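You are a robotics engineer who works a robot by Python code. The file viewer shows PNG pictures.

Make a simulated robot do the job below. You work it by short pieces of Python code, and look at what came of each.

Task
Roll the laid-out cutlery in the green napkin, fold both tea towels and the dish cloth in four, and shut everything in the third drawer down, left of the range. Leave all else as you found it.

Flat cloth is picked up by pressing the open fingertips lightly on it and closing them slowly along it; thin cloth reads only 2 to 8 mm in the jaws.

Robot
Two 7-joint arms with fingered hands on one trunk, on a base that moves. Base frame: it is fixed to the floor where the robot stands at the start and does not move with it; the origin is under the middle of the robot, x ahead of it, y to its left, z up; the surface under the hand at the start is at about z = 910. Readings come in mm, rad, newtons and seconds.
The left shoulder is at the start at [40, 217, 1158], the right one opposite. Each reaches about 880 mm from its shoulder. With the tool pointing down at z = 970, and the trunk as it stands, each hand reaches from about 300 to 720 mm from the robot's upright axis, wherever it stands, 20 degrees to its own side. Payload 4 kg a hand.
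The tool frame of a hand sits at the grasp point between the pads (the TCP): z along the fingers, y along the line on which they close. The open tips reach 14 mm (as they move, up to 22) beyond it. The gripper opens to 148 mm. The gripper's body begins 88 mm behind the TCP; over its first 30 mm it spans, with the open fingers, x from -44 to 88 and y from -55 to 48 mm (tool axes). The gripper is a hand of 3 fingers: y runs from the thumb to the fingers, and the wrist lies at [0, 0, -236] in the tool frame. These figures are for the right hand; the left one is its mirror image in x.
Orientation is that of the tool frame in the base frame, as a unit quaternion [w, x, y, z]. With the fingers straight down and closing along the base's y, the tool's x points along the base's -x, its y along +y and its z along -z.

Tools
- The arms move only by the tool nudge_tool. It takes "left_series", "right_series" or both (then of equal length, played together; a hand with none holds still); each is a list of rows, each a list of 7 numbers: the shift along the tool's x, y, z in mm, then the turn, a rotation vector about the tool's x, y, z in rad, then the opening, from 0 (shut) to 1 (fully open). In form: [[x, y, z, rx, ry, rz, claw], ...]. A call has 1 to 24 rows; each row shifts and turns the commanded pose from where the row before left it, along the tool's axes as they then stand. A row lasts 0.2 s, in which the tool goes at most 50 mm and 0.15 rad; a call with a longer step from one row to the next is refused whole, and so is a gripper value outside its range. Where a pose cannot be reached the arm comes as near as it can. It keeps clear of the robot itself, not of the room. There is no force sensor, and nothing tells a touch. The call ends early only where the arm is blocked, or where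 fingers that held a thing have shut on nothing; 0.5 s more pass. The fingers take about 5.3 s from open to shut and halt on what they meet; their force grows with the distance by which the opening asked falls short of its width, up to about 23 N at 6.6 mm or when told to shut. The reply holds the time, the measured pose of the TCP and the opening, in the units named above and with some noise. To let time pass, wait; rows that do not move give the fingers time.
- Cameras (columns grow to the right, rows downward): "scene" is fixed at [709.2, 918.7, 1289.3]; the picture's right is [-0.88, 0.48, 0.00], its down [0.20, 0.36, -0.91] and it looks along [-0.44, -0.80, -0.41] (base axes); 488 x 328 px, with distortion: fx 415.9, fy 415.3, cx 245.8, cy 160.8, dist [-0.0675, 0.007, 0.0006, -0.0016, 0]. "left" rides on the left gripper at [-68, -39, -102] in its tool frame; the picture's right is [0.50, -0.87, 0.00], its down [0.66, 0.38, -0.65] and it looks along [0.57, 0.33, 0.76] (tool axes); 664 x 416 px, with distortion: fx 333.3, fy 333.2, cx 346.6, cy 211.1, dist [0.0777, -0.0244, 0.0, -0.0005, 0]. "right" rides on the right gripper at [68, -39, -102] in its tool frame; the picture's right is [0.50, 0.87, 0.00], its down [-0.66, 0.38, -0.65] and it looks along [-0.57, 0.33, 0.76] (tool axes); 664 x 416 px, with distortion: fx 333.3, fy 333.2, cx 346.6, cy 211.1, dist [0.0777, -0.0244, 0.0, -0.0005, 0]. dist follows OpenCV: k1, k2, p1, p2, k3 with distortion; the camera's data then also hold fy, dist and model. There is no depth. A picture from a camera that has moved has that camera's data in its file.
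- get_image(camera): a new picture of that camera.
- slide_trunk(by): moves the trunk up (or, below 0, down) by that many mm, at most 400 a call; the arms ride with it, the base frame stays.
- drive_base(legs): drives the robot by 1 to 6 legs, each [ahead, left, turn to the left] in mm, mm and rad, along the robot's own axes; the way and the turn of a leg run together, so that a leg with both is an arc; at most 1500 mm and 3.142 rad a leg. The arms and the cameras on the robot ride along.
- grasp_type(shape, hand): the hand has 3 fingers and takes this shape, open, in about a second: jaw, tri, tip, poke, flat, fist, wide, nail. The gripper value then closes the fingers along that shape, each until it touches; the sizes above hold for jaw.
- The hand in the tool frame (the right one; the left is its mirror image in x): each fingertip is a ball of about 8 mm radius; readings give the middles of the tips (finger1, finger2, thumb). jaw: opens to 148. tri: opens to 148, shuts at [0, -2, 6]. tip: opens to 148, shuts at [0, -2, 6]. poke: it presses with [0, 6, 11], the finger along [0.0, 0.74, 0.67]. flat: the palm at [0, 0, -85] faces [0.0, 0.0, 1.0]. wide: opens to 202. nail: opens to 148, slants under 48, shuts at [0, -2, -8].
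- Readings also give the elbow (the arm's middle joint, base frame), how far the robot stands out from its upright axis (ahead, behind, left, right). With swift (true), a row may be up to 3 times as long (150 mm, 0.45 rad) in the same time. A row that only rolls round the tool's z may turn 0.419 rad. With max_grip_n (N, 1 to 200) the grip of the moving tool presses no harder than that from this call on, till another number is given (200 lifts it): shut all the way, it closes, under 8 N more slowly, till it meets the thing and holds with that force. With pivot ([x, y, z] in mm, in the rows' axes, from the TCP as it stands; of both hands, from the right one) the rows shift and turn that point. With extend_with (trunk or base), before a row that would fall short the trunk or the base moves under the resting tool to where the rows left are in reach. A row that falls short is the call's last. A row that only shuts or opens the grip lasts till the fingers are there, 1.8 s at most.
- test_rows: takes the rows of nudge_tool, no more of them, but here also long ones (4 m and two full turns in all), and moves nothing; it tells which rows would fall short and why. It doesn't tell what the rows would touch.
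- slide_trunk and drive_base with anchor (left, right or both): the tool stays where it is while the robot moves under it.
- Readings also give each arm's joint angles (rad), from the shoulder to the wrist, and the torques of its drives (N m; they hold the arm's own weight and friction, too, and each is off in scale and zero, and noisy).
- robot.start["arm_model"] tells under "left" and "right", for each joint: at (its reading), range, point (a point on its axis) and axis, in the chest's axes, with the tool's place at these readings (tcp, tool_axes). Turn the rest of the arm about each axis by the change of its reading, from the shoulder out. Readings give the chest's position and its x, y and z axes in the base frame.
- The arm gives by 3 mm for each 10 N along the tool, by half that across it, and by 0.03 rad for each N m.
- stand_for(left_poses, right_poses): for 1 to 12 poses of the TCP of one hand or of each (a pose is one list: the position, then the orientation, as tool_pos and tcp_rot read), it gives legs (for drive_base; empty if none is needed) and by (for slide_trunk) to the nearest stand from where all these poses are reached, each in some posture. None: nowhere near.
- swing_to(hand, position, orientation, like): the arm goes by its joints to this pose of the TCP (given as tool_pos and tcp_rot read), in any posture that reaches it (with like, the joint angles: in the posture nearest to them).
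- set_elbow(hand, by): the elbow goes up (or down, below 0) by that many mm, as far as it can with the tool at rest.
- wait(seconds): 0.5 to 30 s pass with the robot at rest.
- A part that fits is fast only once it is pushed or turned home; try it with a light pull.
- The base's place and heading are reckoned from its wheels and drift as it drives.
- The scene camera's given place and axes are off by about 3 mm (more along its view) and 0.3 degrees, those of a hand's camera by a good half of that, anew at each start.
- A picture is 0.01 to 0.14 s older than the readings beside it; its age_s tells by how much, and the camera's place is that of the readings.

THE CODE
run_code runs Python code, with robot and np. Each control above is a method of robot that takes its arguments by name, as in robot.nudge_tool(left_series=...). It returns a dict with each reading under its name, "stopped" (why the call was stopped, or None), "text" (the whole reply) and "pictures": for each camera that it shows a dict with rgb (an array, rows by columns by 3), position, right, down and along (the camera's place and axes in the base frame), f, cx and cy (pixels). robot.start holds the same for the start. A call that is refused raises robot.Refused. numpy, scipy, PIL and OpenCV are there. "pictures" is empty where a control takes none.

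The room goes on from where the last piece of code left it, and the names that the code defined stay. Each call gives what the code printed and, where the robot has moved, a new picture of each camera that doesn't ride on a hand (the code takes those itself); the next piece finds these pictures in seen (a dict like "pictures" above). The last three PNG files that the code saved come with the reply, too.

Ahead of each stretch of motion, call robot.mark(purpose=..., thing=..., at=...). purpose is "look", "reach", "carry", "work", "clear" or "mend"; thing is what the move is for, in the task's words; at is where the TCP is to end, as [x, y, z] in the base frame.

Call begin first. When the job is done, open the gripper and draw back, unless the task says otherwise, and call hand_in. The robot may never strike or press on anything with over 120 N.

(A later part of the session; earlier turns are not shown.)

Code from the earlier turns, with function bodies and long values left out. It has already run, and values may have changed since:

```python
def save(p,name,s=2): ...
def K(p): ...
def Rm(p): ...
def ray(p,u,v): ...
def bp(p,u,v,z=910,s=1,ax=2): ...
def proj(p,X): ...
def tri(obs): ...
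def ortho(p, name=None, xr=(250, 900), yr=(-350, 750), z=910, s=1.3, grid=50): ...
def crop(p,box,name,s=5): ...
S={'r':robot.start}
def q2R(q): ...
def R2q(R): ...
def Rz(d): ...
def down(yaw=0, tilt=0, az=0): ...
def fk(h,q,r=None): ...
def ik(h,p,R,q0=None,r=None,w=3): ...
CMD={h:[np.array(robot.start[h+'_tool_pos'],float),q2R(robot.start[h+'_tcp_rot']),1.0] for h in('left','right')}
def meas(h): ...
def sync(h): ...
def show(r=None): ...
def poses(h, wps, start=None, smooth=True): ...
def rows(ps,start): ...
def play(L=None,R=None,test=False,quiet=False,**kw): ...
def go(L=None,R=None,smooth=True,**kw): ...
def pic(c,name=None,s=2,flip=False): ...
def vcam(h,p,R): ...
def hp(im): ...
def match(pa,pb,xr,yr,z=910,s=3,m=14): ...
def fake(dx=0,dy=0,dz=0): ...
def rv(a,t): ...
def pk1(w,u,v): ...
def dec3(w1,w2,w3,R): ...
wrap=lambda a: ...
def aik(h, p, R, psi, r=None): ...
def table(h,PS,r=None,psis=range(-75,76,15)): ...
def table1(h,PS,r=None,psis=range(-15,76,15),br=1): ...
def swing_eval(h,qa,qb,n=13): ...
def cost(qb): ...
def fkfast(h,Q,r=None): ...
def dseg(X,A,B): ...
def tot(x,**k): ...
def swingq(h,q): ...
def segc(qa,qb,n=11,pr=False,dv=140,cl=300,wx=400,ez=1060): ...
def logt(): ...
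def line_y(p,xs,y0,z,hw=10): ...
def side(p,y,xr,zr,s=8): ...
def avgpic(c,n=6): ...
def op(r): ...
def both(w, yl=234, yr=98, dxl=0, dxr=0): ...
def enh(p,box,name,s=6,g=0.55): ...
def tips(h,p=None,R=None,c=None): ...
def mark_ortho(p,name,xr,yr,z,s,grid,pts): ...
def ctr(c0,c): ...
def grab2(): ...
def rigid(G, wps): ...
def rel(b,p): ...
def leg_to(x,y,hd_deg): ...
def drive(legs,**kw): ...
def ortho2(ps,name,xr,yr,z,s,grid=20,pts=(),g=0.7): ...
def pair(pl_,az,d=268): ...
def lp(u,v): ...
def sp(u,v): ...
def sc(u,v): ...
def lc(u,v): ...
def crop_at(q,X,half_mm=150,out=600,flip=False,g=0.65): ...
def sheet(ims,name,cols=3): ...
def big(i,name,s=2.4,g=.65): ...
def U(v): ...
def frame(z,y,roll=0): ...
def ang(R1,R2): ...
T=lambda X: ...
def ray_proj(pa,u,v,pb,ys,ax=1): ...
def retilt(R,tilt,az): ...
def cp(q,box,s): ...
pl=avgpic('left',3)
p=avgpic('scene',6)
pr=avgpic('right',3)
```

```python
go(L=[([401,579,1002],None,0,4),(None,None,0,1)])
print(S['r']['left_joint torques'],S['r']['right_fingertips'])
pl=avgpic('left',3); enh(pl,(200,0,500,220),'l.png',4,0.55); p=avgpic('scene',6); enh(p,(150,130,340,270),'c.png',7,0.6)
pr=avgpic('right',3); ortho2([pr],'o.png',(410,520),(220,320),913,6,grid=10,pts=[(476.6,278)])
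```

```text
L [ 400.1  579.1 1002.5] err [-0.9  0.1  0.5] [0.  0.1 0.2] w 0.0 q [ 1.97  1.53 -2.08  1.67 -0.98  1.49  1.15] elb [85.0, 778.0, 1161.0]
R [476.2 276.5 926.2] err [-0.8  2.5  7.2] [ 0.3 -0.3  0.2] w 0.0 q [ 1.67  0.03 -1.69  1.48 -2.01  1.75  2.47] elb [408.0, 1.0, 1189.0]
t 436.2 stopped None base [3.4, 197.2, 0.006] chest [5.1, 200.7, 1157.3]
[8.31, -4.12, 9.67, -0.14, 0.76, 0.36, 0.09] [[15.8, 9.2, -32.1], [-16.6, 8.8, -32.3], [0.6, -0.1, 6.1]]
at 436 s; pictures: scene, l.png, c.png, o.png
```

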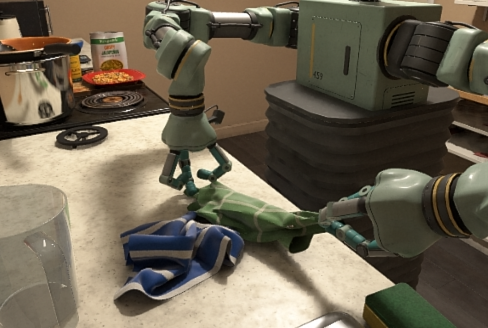

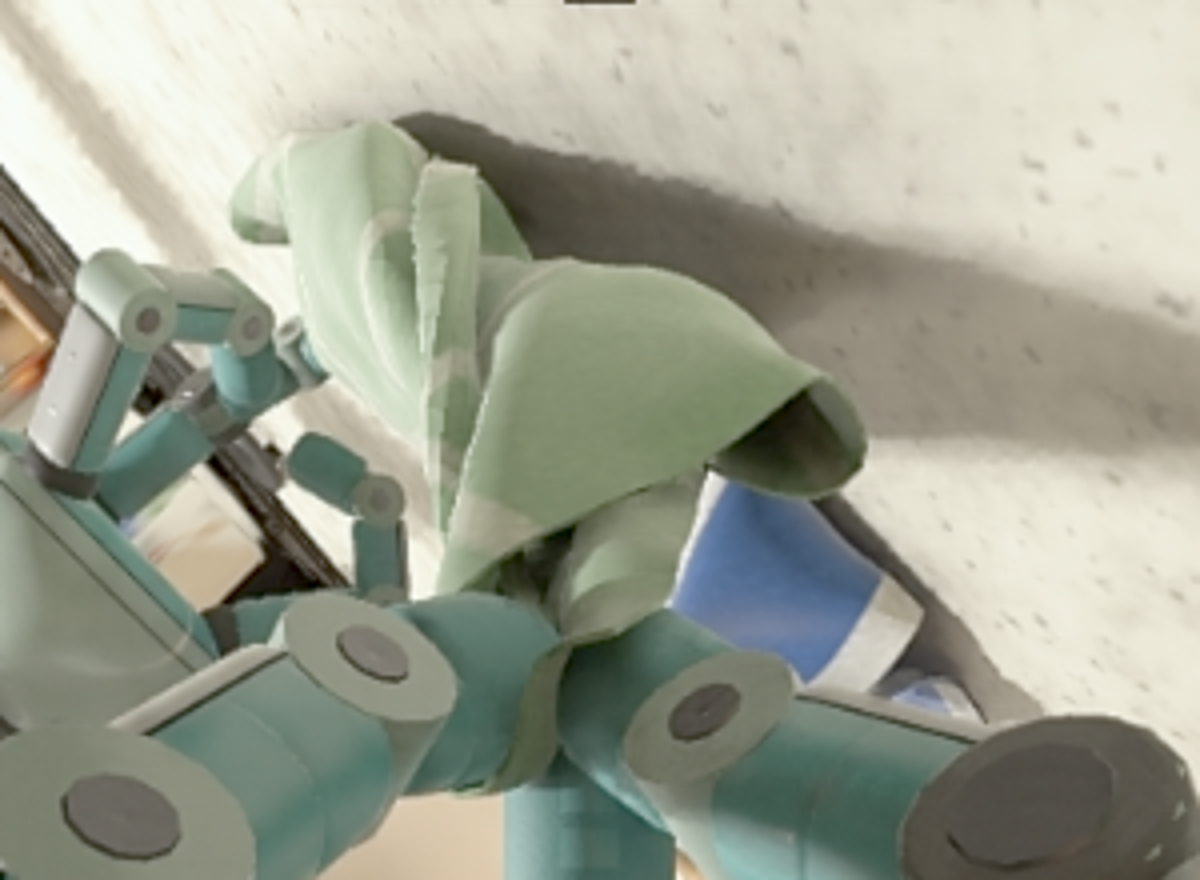

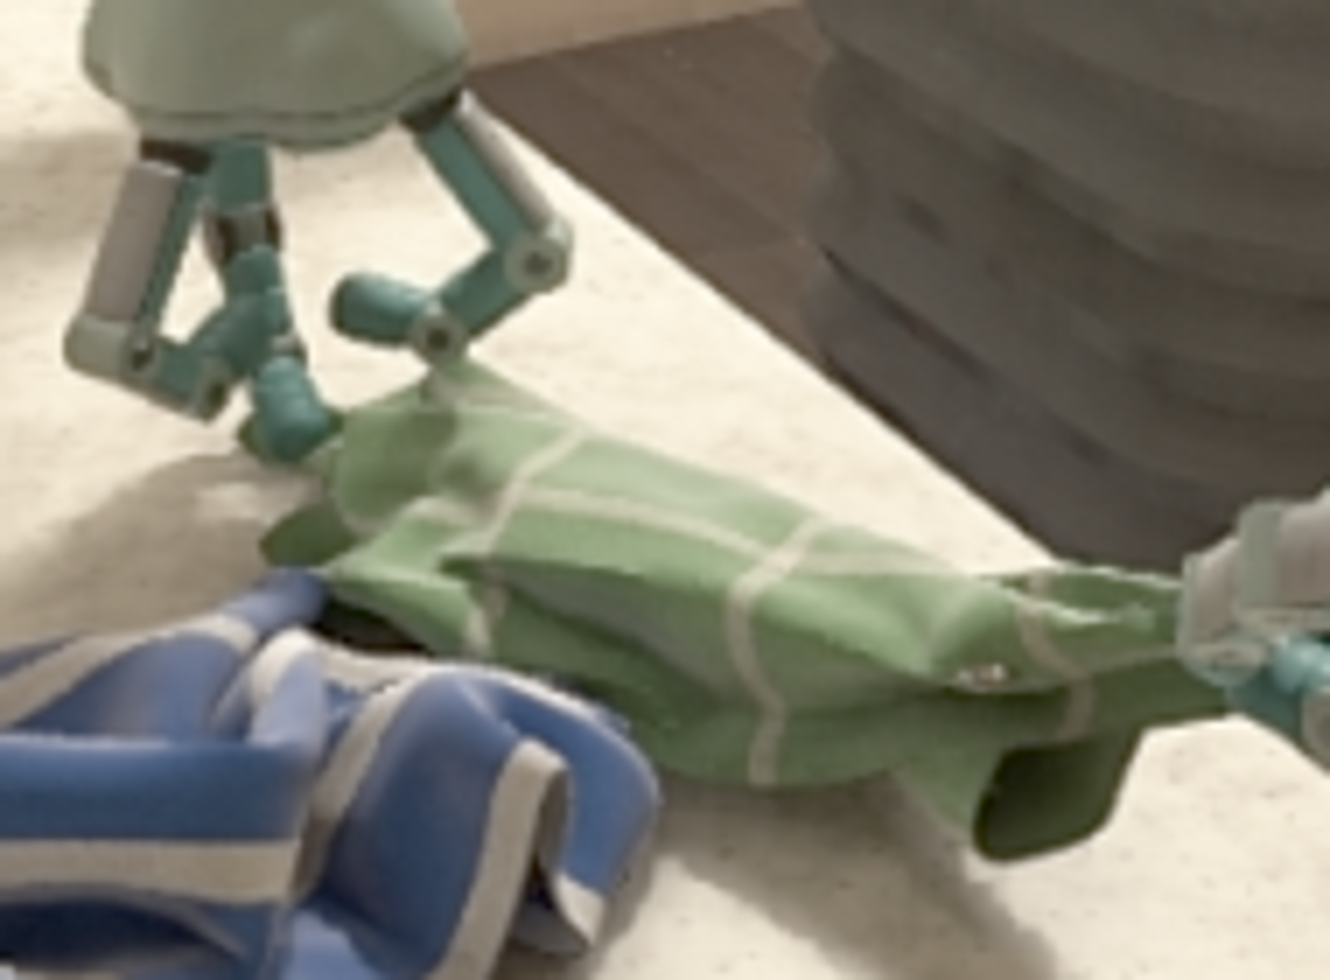

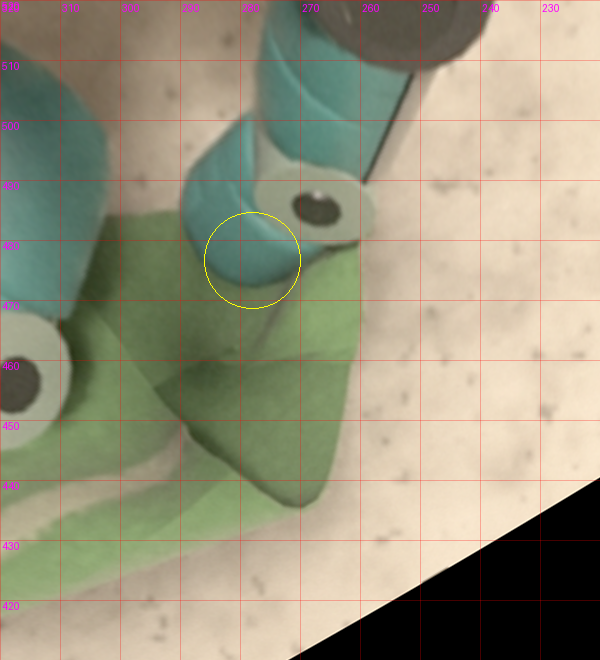

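```python
p=avgpic('scene',14); enh(p,(250,195,330,260),'c.png',16,0.5)
pr=avgpic('right',5); save(pr,'r.png',2); pl=avgpic('left',8); enh(pl,(280,90,400,190),'l.png',10,0.4)
```

```text
at 436 s; pictures: c.png, r.png, l.png
```

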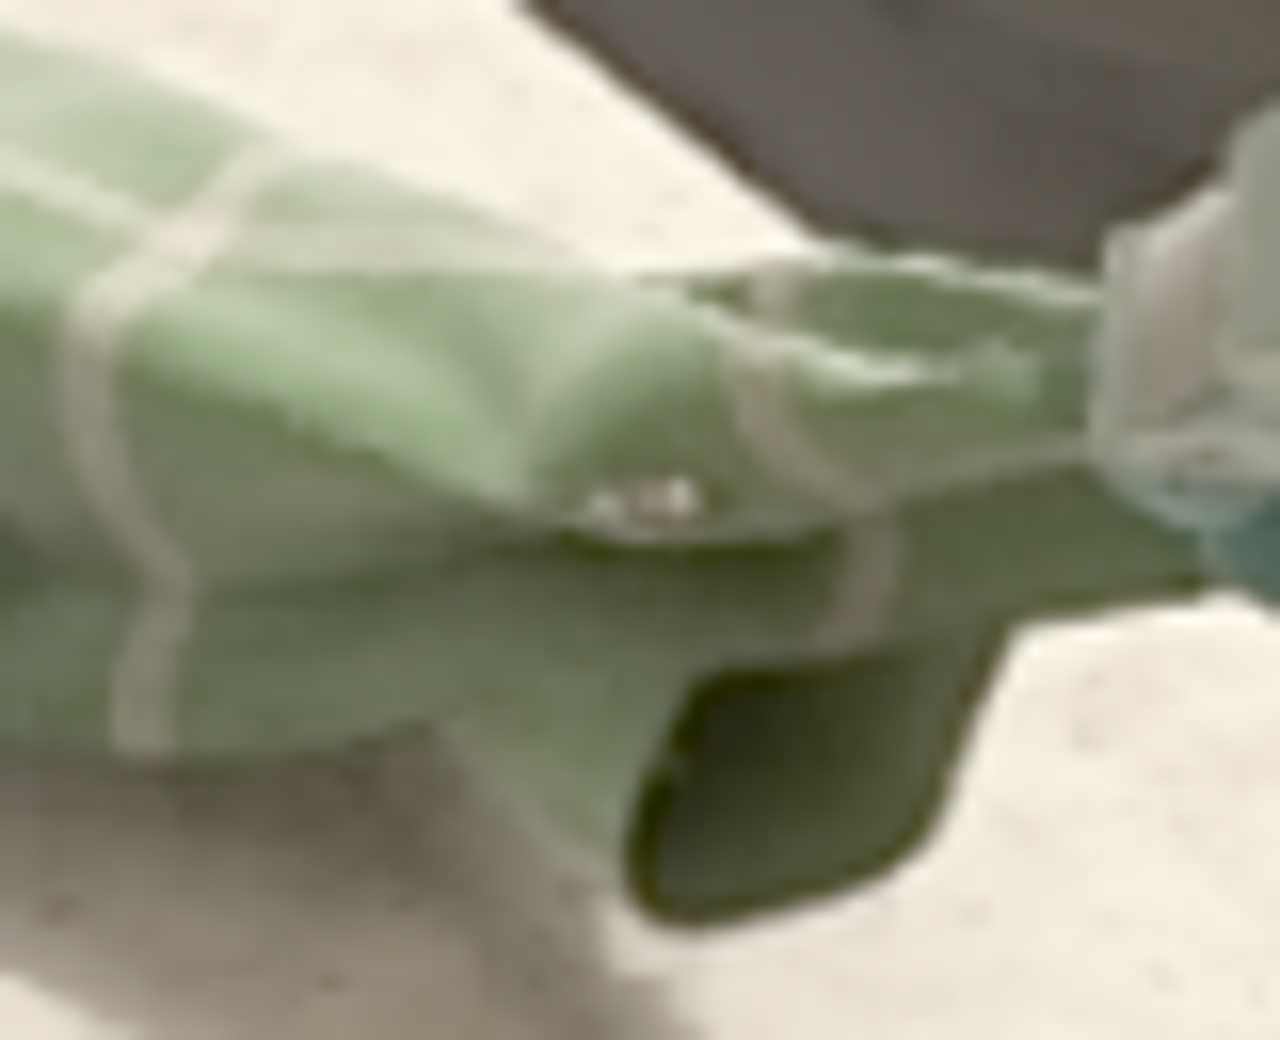

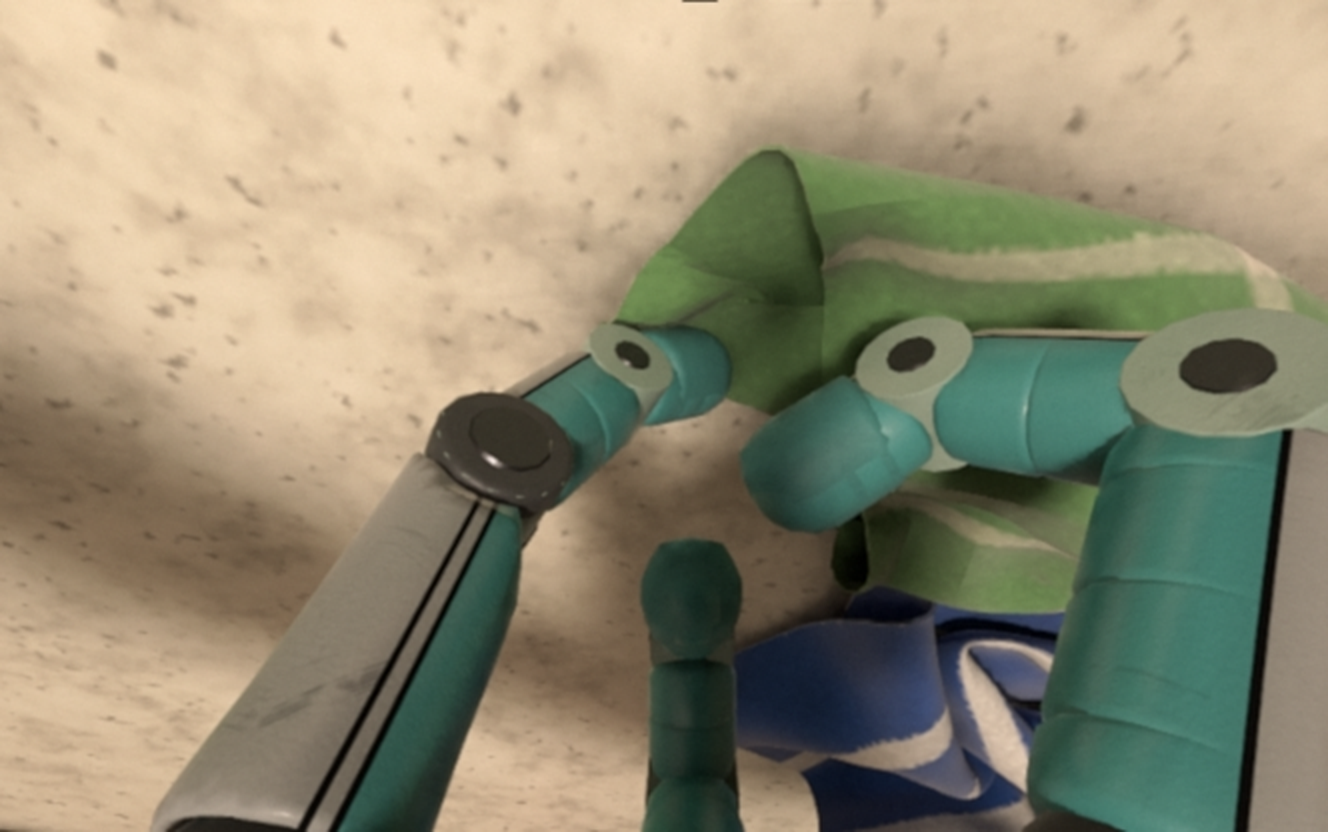

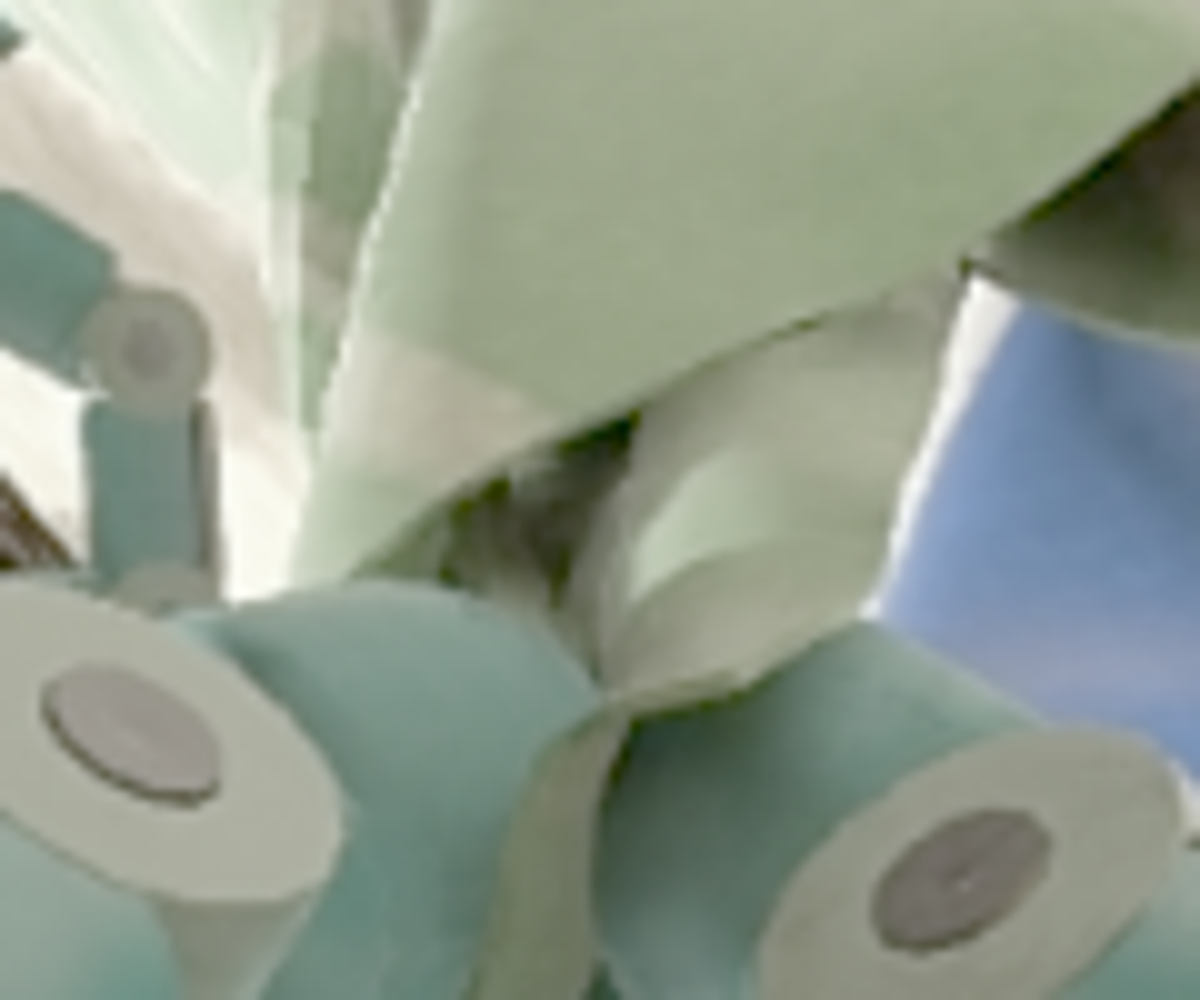

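```python
kw=dict(L=[([402,570,998],None,0,2),([405,470,998],None,0,5),([430,385,1005],None,0,4),([500,310,1012],None,0,5),([535,283,1012],None,0,3)],
        R=[([477,274,923],None,1,2),([478,174,923],None,1,5),([500,88,923],None,1,4),([560,14,923],None,1,5),([588,-14,923],None,1,3)])
r=go(test=True,**kw)
if 'every row' in r['text']:
    robot.mark(purpose='mend',thing='green napkin',at=[588,-14,923])
    L=poses('left',kw['L']); Rr=poses('right',kw['R'])
    play(L[:7],Rr[:7])
    p=avgpic('scene',4); enh(p,(100,100,340,270),'c.png',5,0.6); pr=pic('right','r.png')
```

```text
left rows 19 max step 24.3 0.0
right rows 19 max step 26.5 0.0
every row is in reach
left fingertips at the last pose, as now bent (base frame): [[530.0, 272.0, 1012.0], [542.0, 276.0, 1011.0], [536.0, 280.0, 1004.0]]
right fingertips at the last pose, as now bent (base frame): [[572.0, -4.0, 955.0], [605.0, -5.0, 955.0], [588.0, -14.0, 917.0]]
L [404.2 470.4 998.3] err [-0.8  0.4  0.3] [0.2 0.1 0.2] w 0.0 q [ 1.9   1.45 -2.04  1.97 -0.91  1.06  1.5 ] elb [112.0, 774.0, 1168.0]
R [477.4 175.7 926.9] err [-0.6  1.7  3.9] [ 0.3 -0.2  0.3] w 0.0 q [ 1.68  0.3  -1.7   1.72 -2.02  1.74  2.44] elb [400.0, -96.0, 1194.0]
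t 438.4 stopped None base [3.4, 197.2, 0.006] chest [6.0, 199.6, 1157.3]
at 439 s; pictures: scene, c.png, r.png
```

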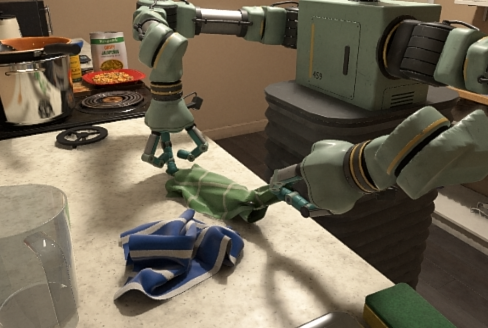

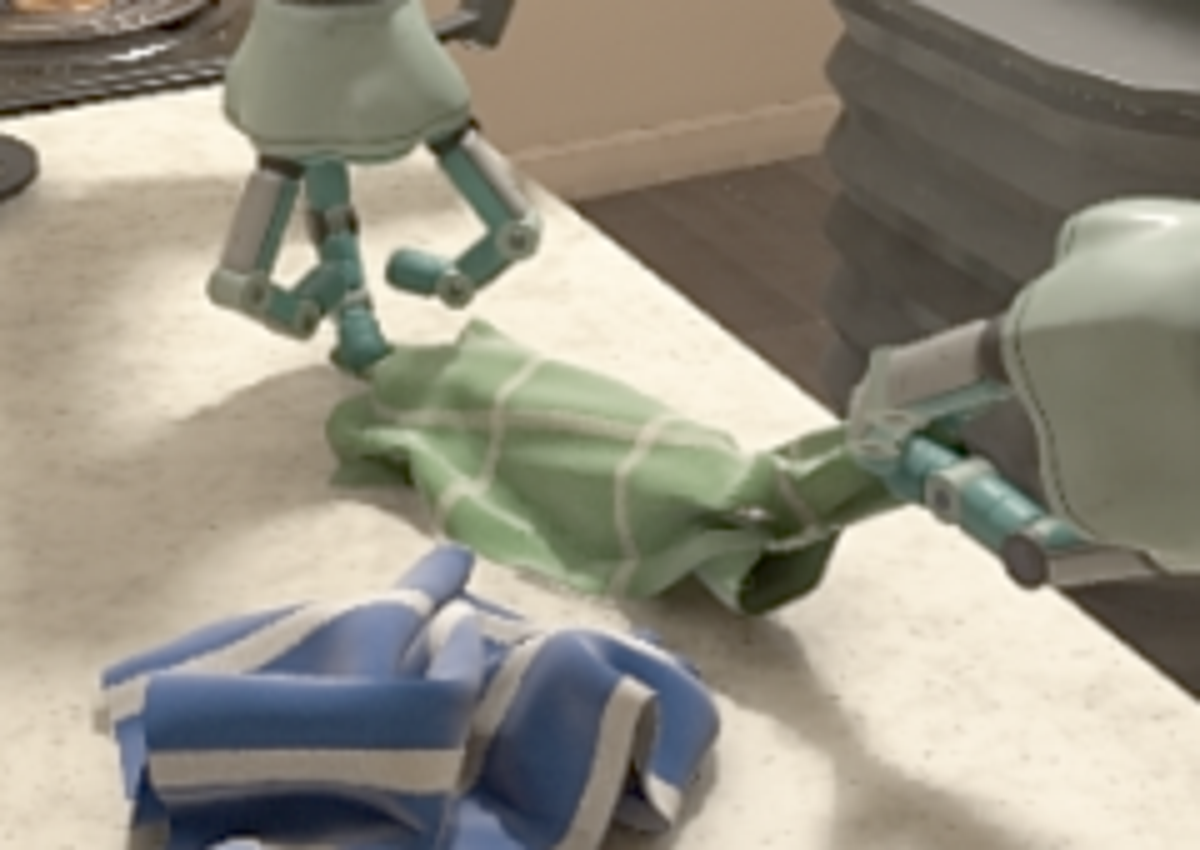

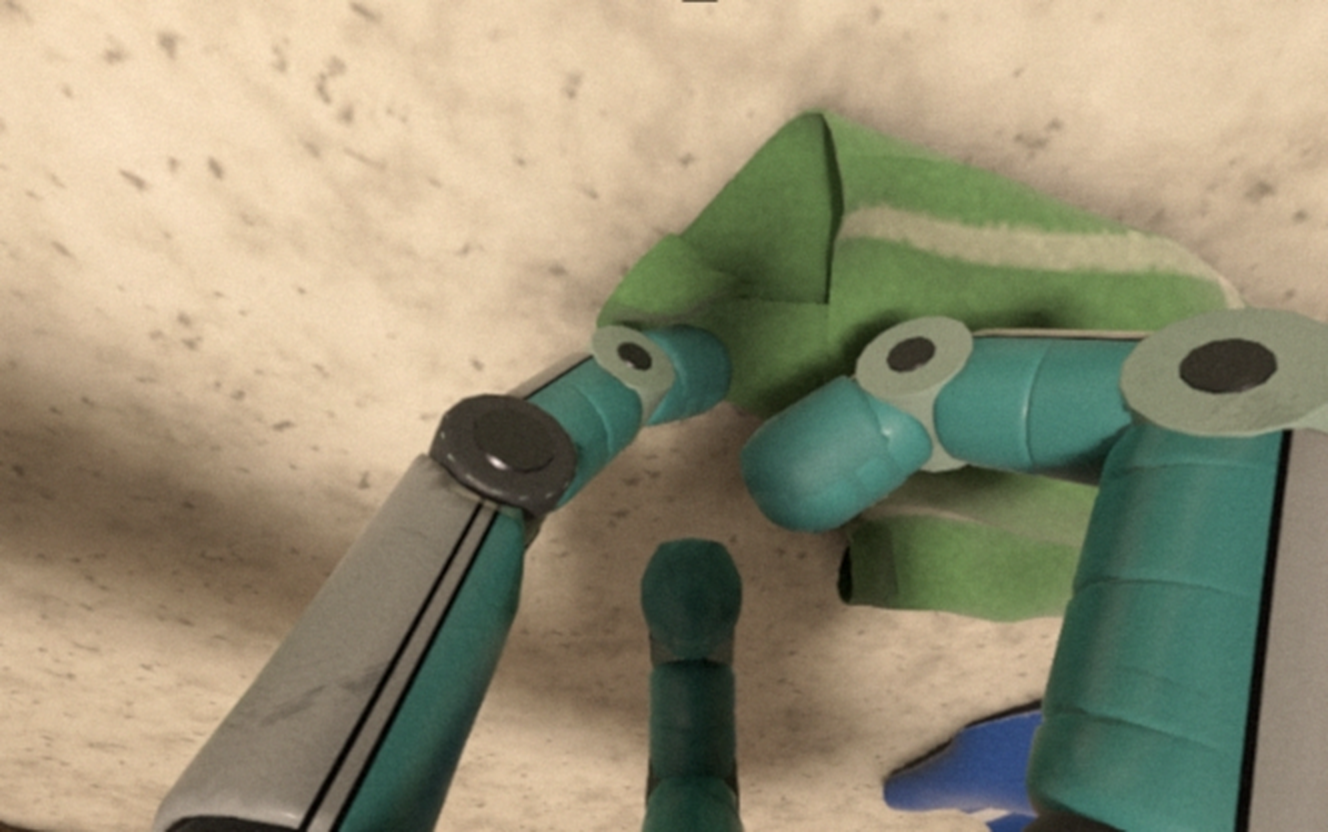

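```python
play(L[7:],Rr[7:],quiet=True)
robot.mark(purpose='mend',thing='green napkin',at=[625,15,1030])
go(R=[([590,-16,960],None,1,2),([625,20,1025],None,1,4)],L=[([535,272,1008],None,0,6)])
r=robot.grasp_type(shape='jaw',hand='right'); S['r']=r; CMD['right'][2]=1.0
p=avgpic('scene',8); enh(p,(40,90,260,230),'c.png',6,0.6); pr=avgpic('right',3); save(pr,'r.png',2); pl=pic('left','l.png')
```

```text
L [ 535.2  272.7 1007.8] err [ 0.2  0.7 -0.2] [0.  0.2 0.1] w 0.0 q [ 1.79  0.82 -1.97  1.78 -0.75  0.61  1.85] elb [306.0, 663.0, 1205.0]
R [ 625.1   20.  1024.6] err [ 0.1  0.  -0.4] [-0.1  0.1  0.1] w 0.0 q [ 1.87  0.38 -1.84  1.06 -1.88  1.91  1.6 ] elb [380.0, -126.0, 1254.0]
t 443.8 stopped None base [3.4, 197.2, 0.006] chest [8.4, 198.7, 1158.1]
at 445 s; pictures: scene, c.png, r.png, l.png
```

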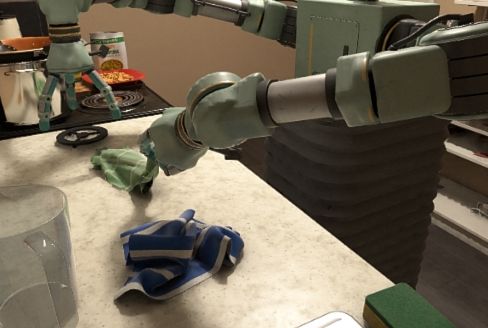

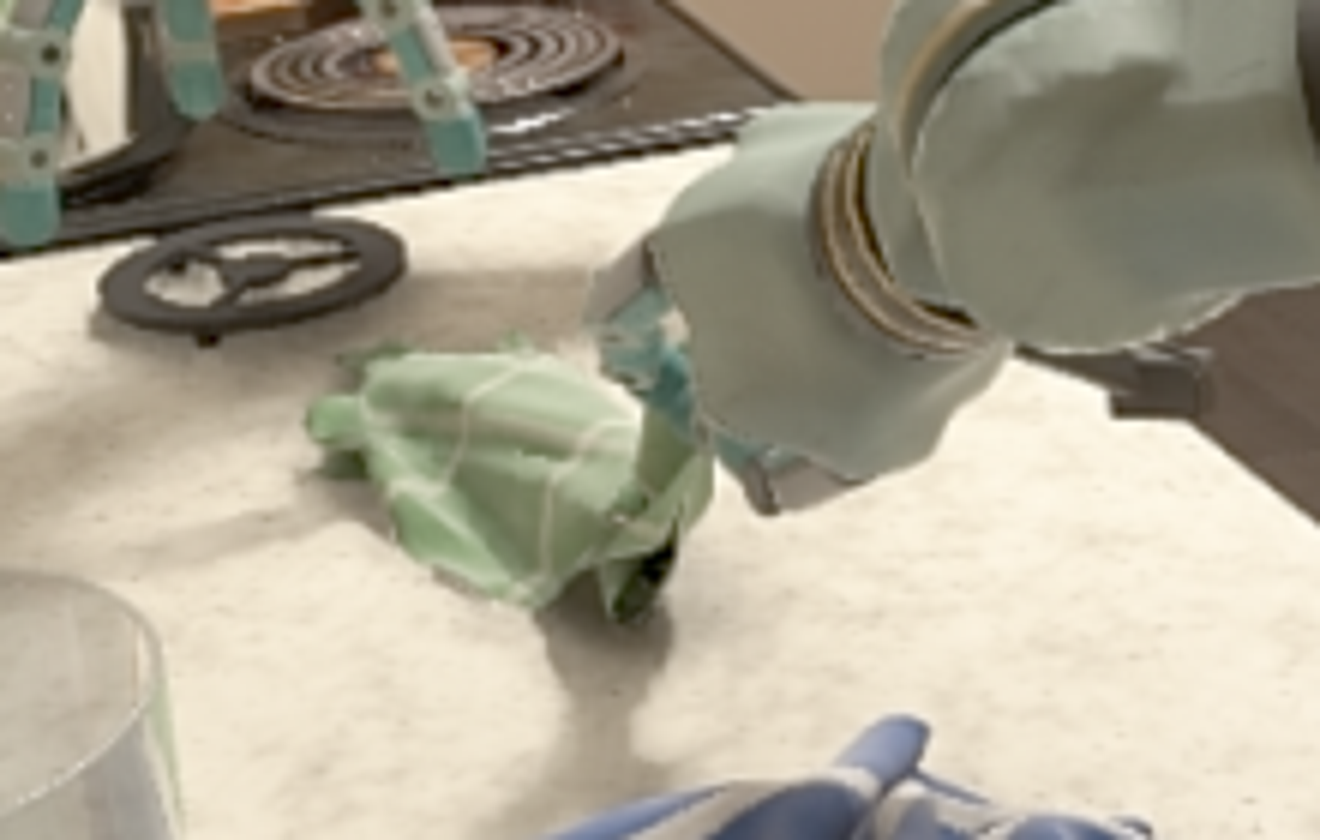

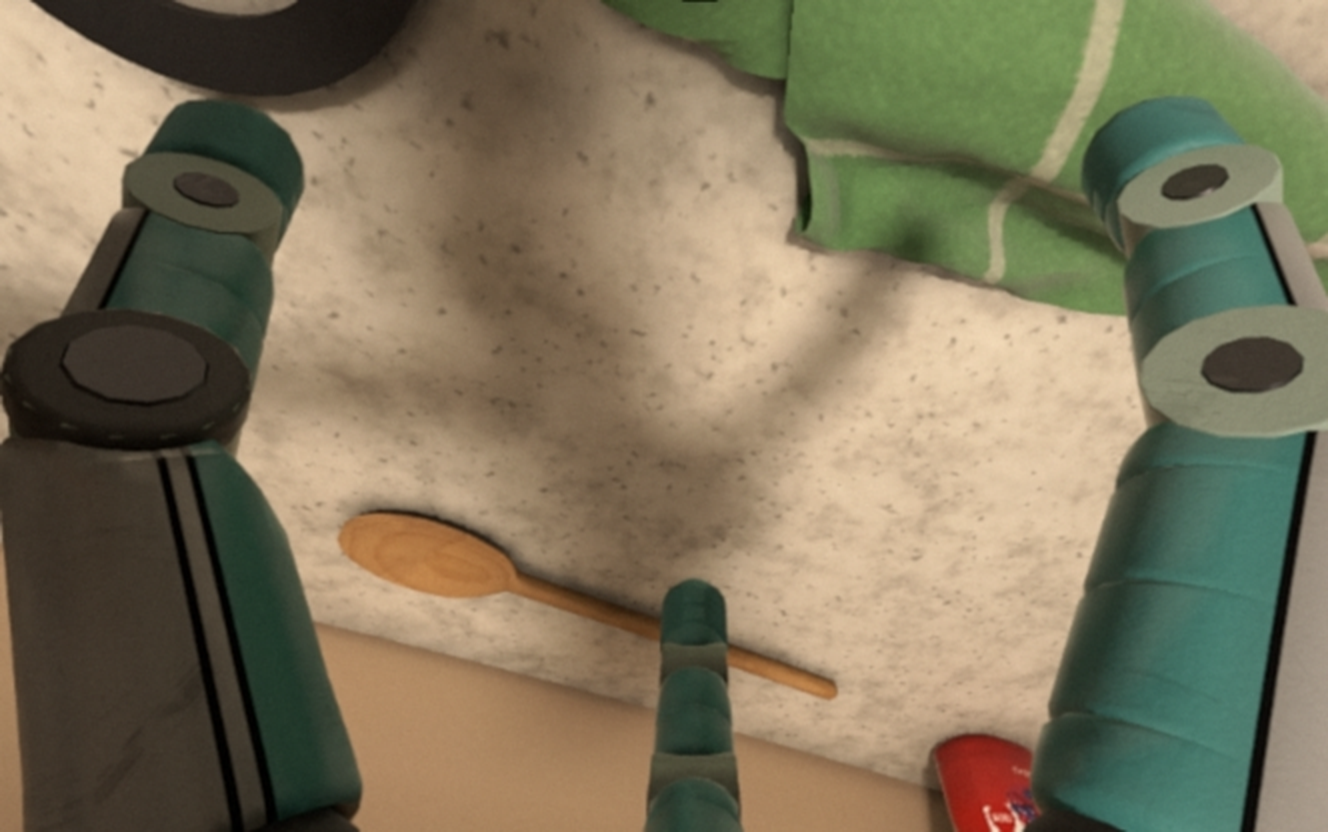

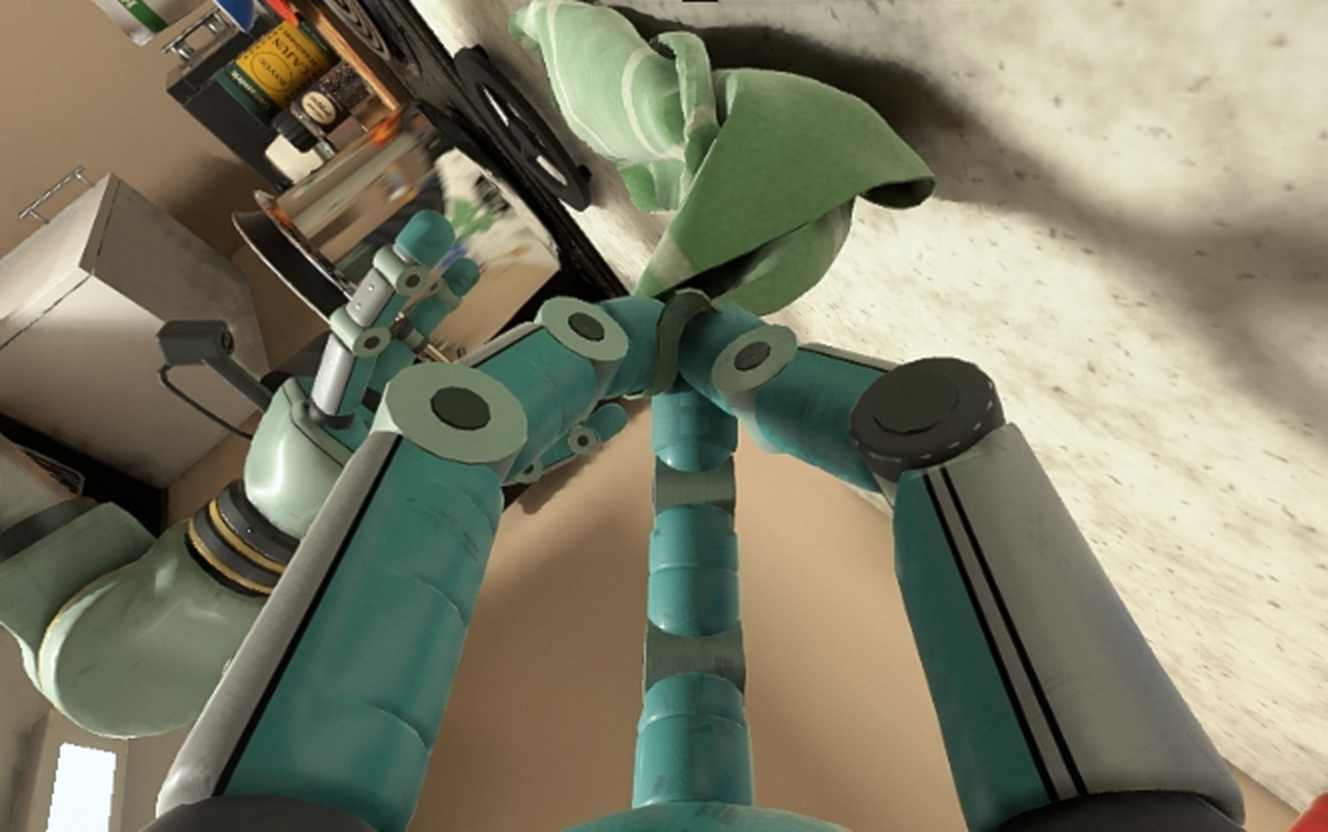

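```python
p=avgpic('scene',14); enh(p,(80,135,160,205),'c.png',14,0.6); pr=avgpic('right',6); enh(pr,(330,0,570,170),'r.png',5,0.6)
ortho2([pr,p],'o.png',(520,680),(-40,160),920,4.5,grid=10)
```

```text
at 445 s; pictures: c.png, r.png, o.png
```

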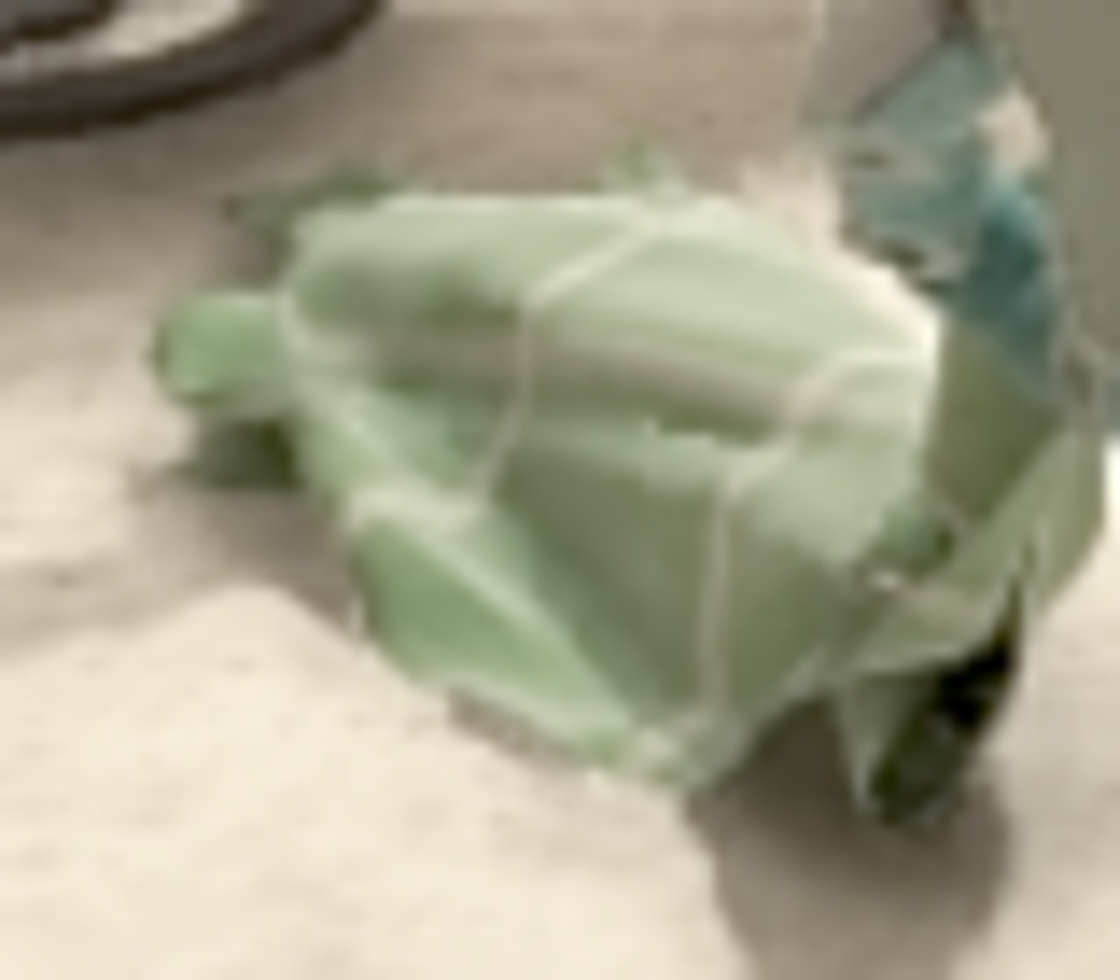

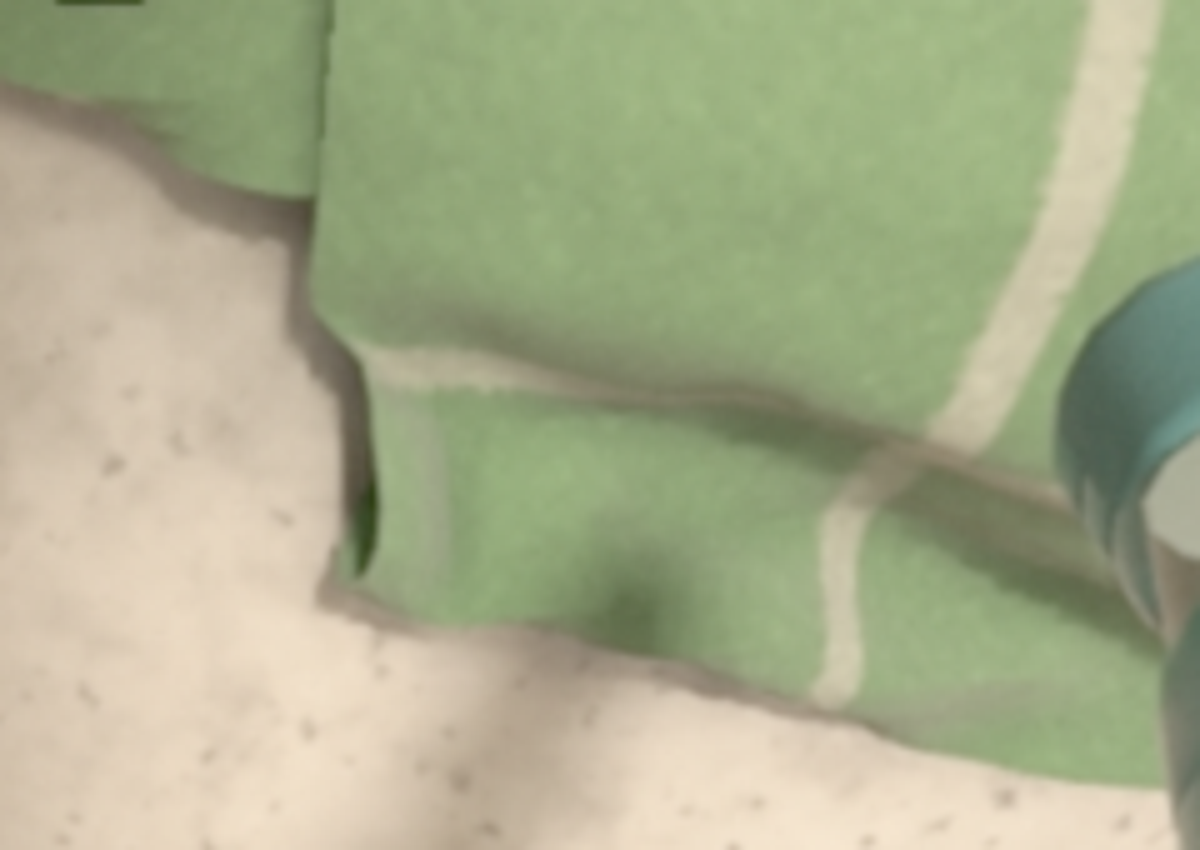

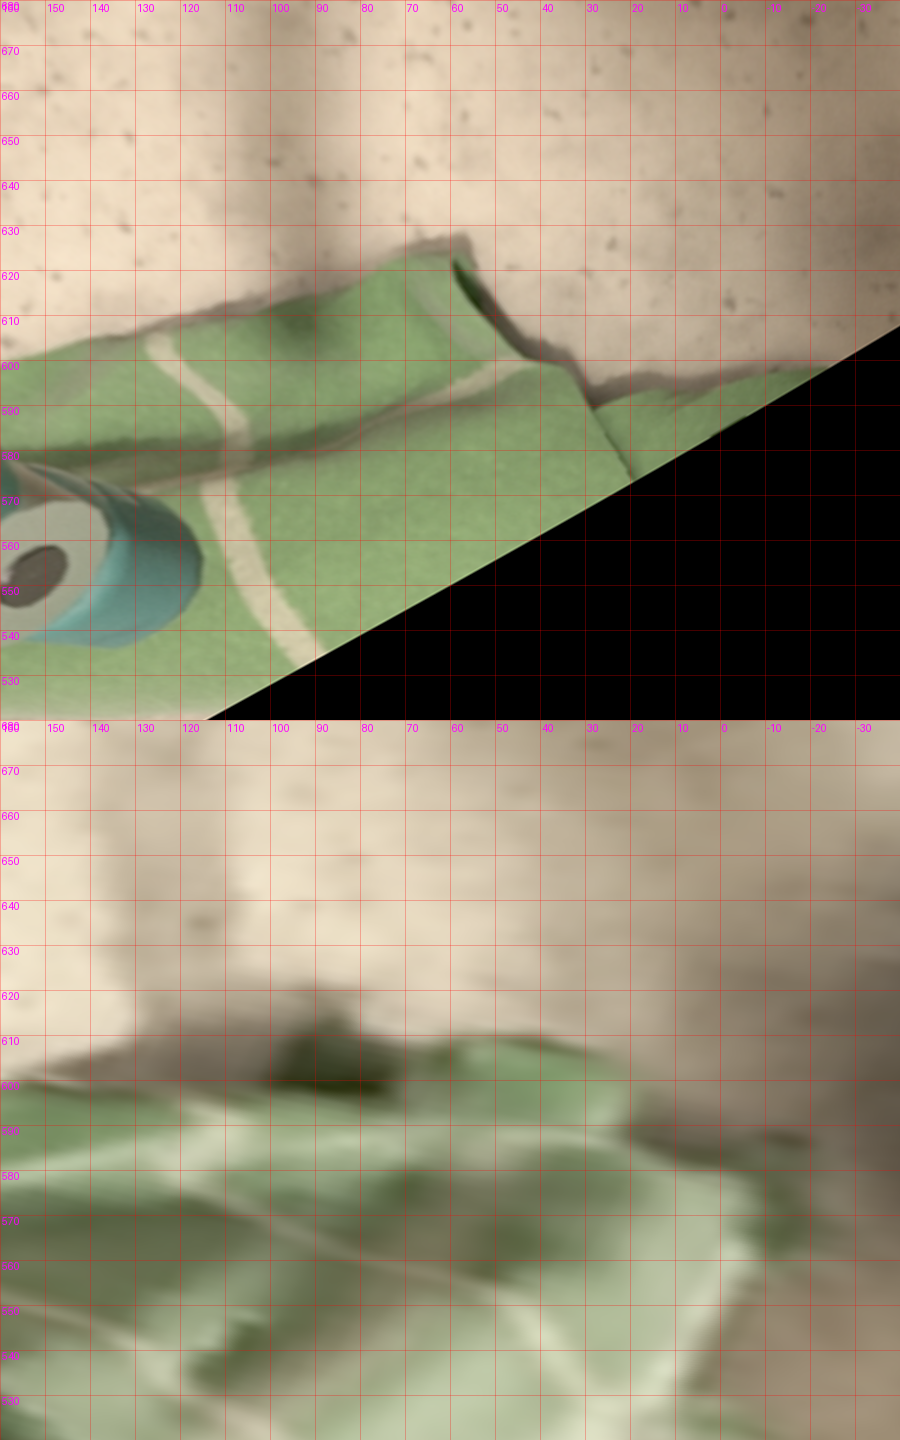

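```python
robot.mark(purpose='mend',thing='green napkin',at=[613,66,924])
go(R=[([620,45,1005],down(-15),.75,7),([613,66,965],down(-30),.42,9),([613,66,945],None,.26,4),([613,66,924],None,.24,4)],max_grip_n=20,quiet=True)
pr=pic('right','r.png')
go(R=[([613,66,924],None,.06,4),([613,66,925],None,0,2),(None,None,0,1)])
pr=pic('right','r2.png')
```

```text
L [ 535.1  272.2 1007.8] err [ 0.1  0.2 -0.2] [0.  0.2 0.1] w 0.0 q [ 1.78  0.82 -1.97  1.78 -0.75  0.61  1.85] elb [306.0, 663.0, 1205.0]
R [612.8  65.7 924.1] err [-0.2 -0.3 -0.9] [-0.2  0.3  0.5] w 12.5 q [ 1.67  0.35 -1.76  1.17 -1.98  1.77  2.35] elb [396.0, -115.0, 1188.0]
t 454.3 stopped None base [3.4, 197.2, 0.006] chest [8.2, 198.2, 1158.1]
at 455 s; pictures: scene, r.png, r2.png
```

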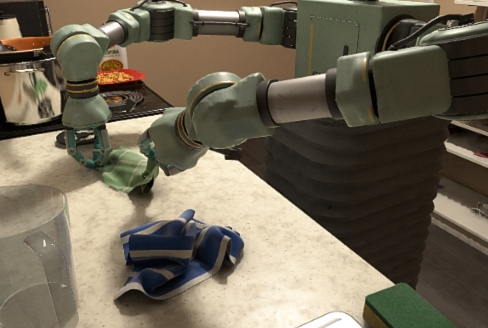

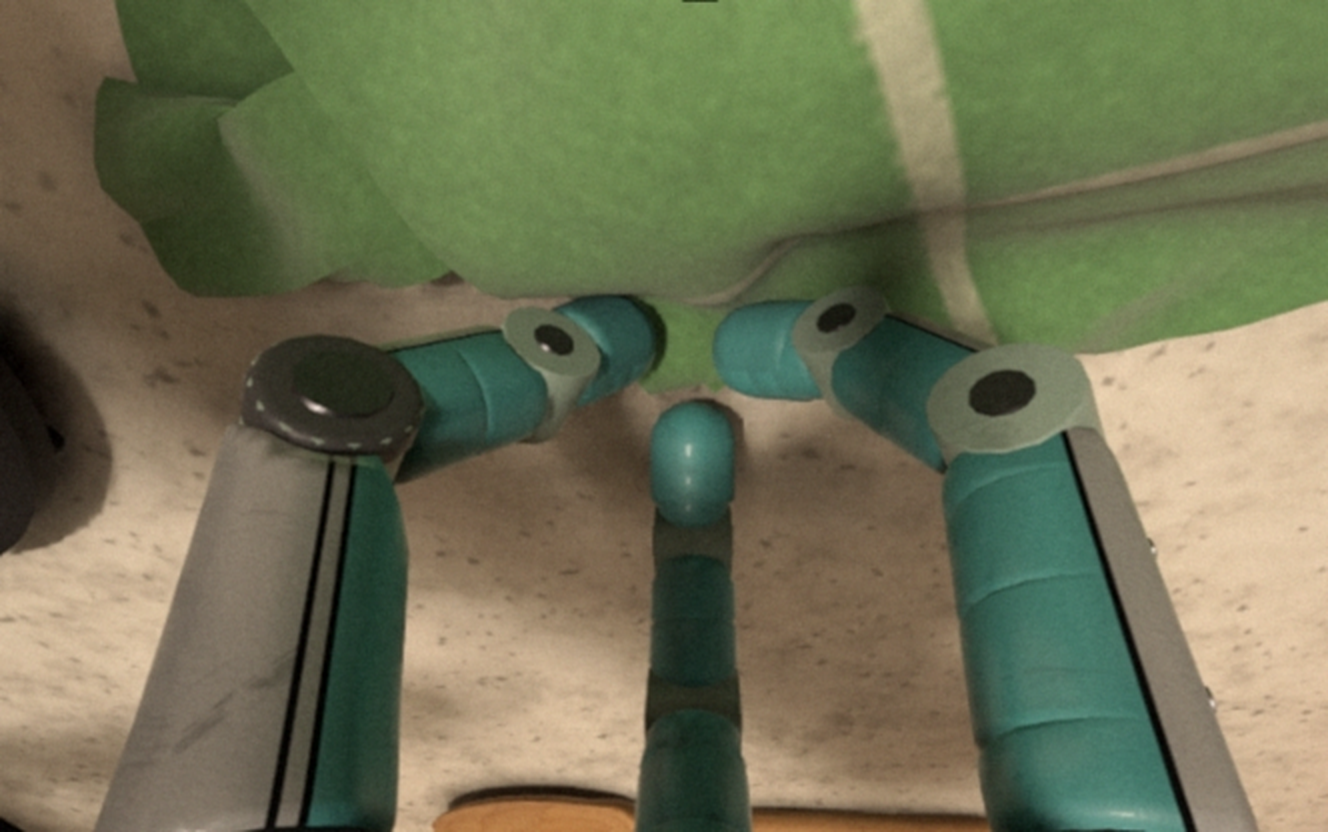

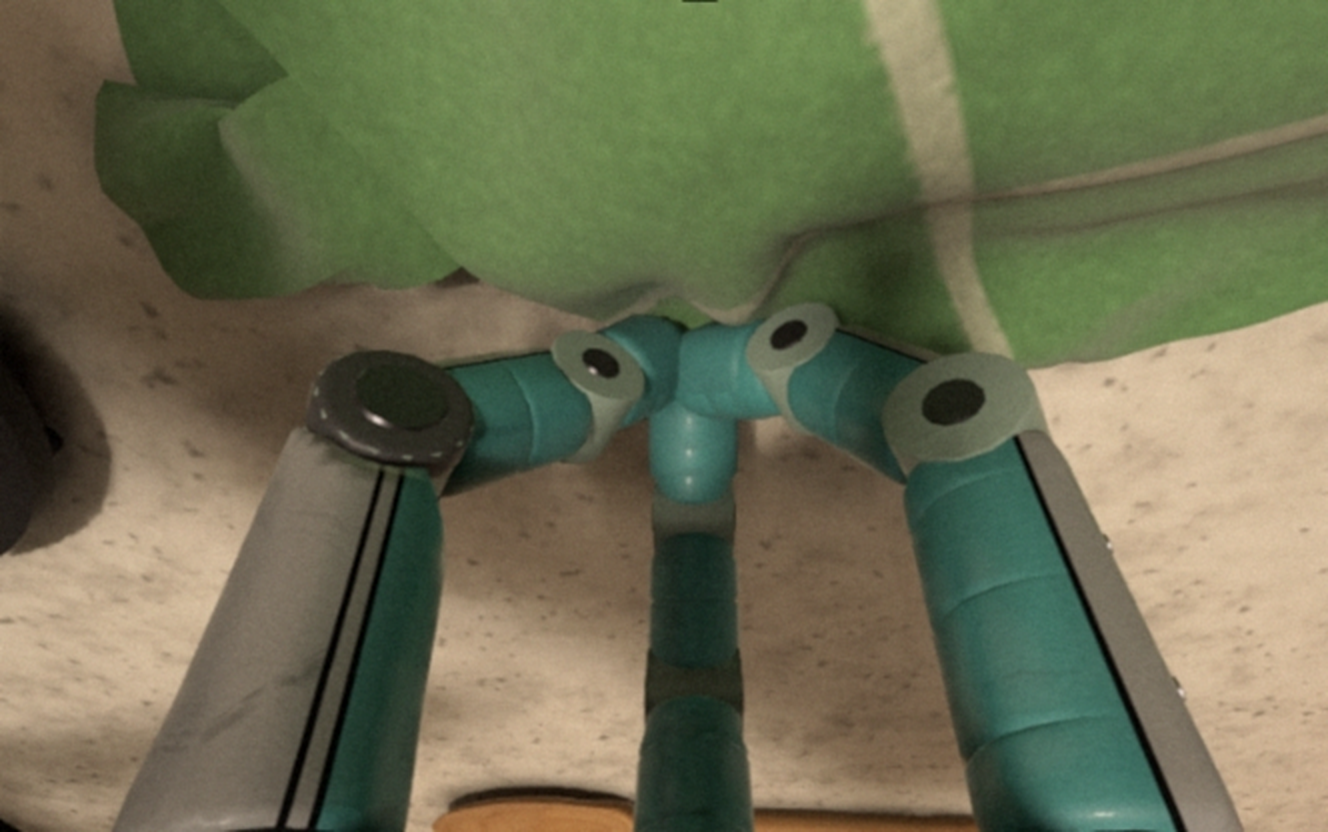

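```python
robot.mark(purpose='mend',thing='green napkin',at=[605,50,975])
go(R=[([613,64,940],None,0,2),([608,52,970],None,0,3)])
pr=pic('right','r.png'); p=avgpic('scene',6); enh(p,(60,115,180,205),'c.png',9,0.6)
```

```text
L [ 535.1  272.1 1007.7] err [ 0.1  0.1 -0.3] [0.2 0.2 0.1] w 0.0 q [ 1.78  0.82 -1.97  1.78 -0.75  0.61  1.85] elb [307.0, 663.0, 1205.0]
R [608.5  52.2 970. ] err [ 0.5  0.2 -0. ] [-0.2  0.3  0.5] w 11.8 q [ 1.76  0.38 -1.76  1.2  -1.95  1.84  2.31] elb [389.0, -126.0, 1218.0]
t 457.2 stopped None base [3.4, 197.2, 0.006] chest [8.2, 198.1, 1158.1]
at 460 s; pictures: scene, r.png, c.png
```

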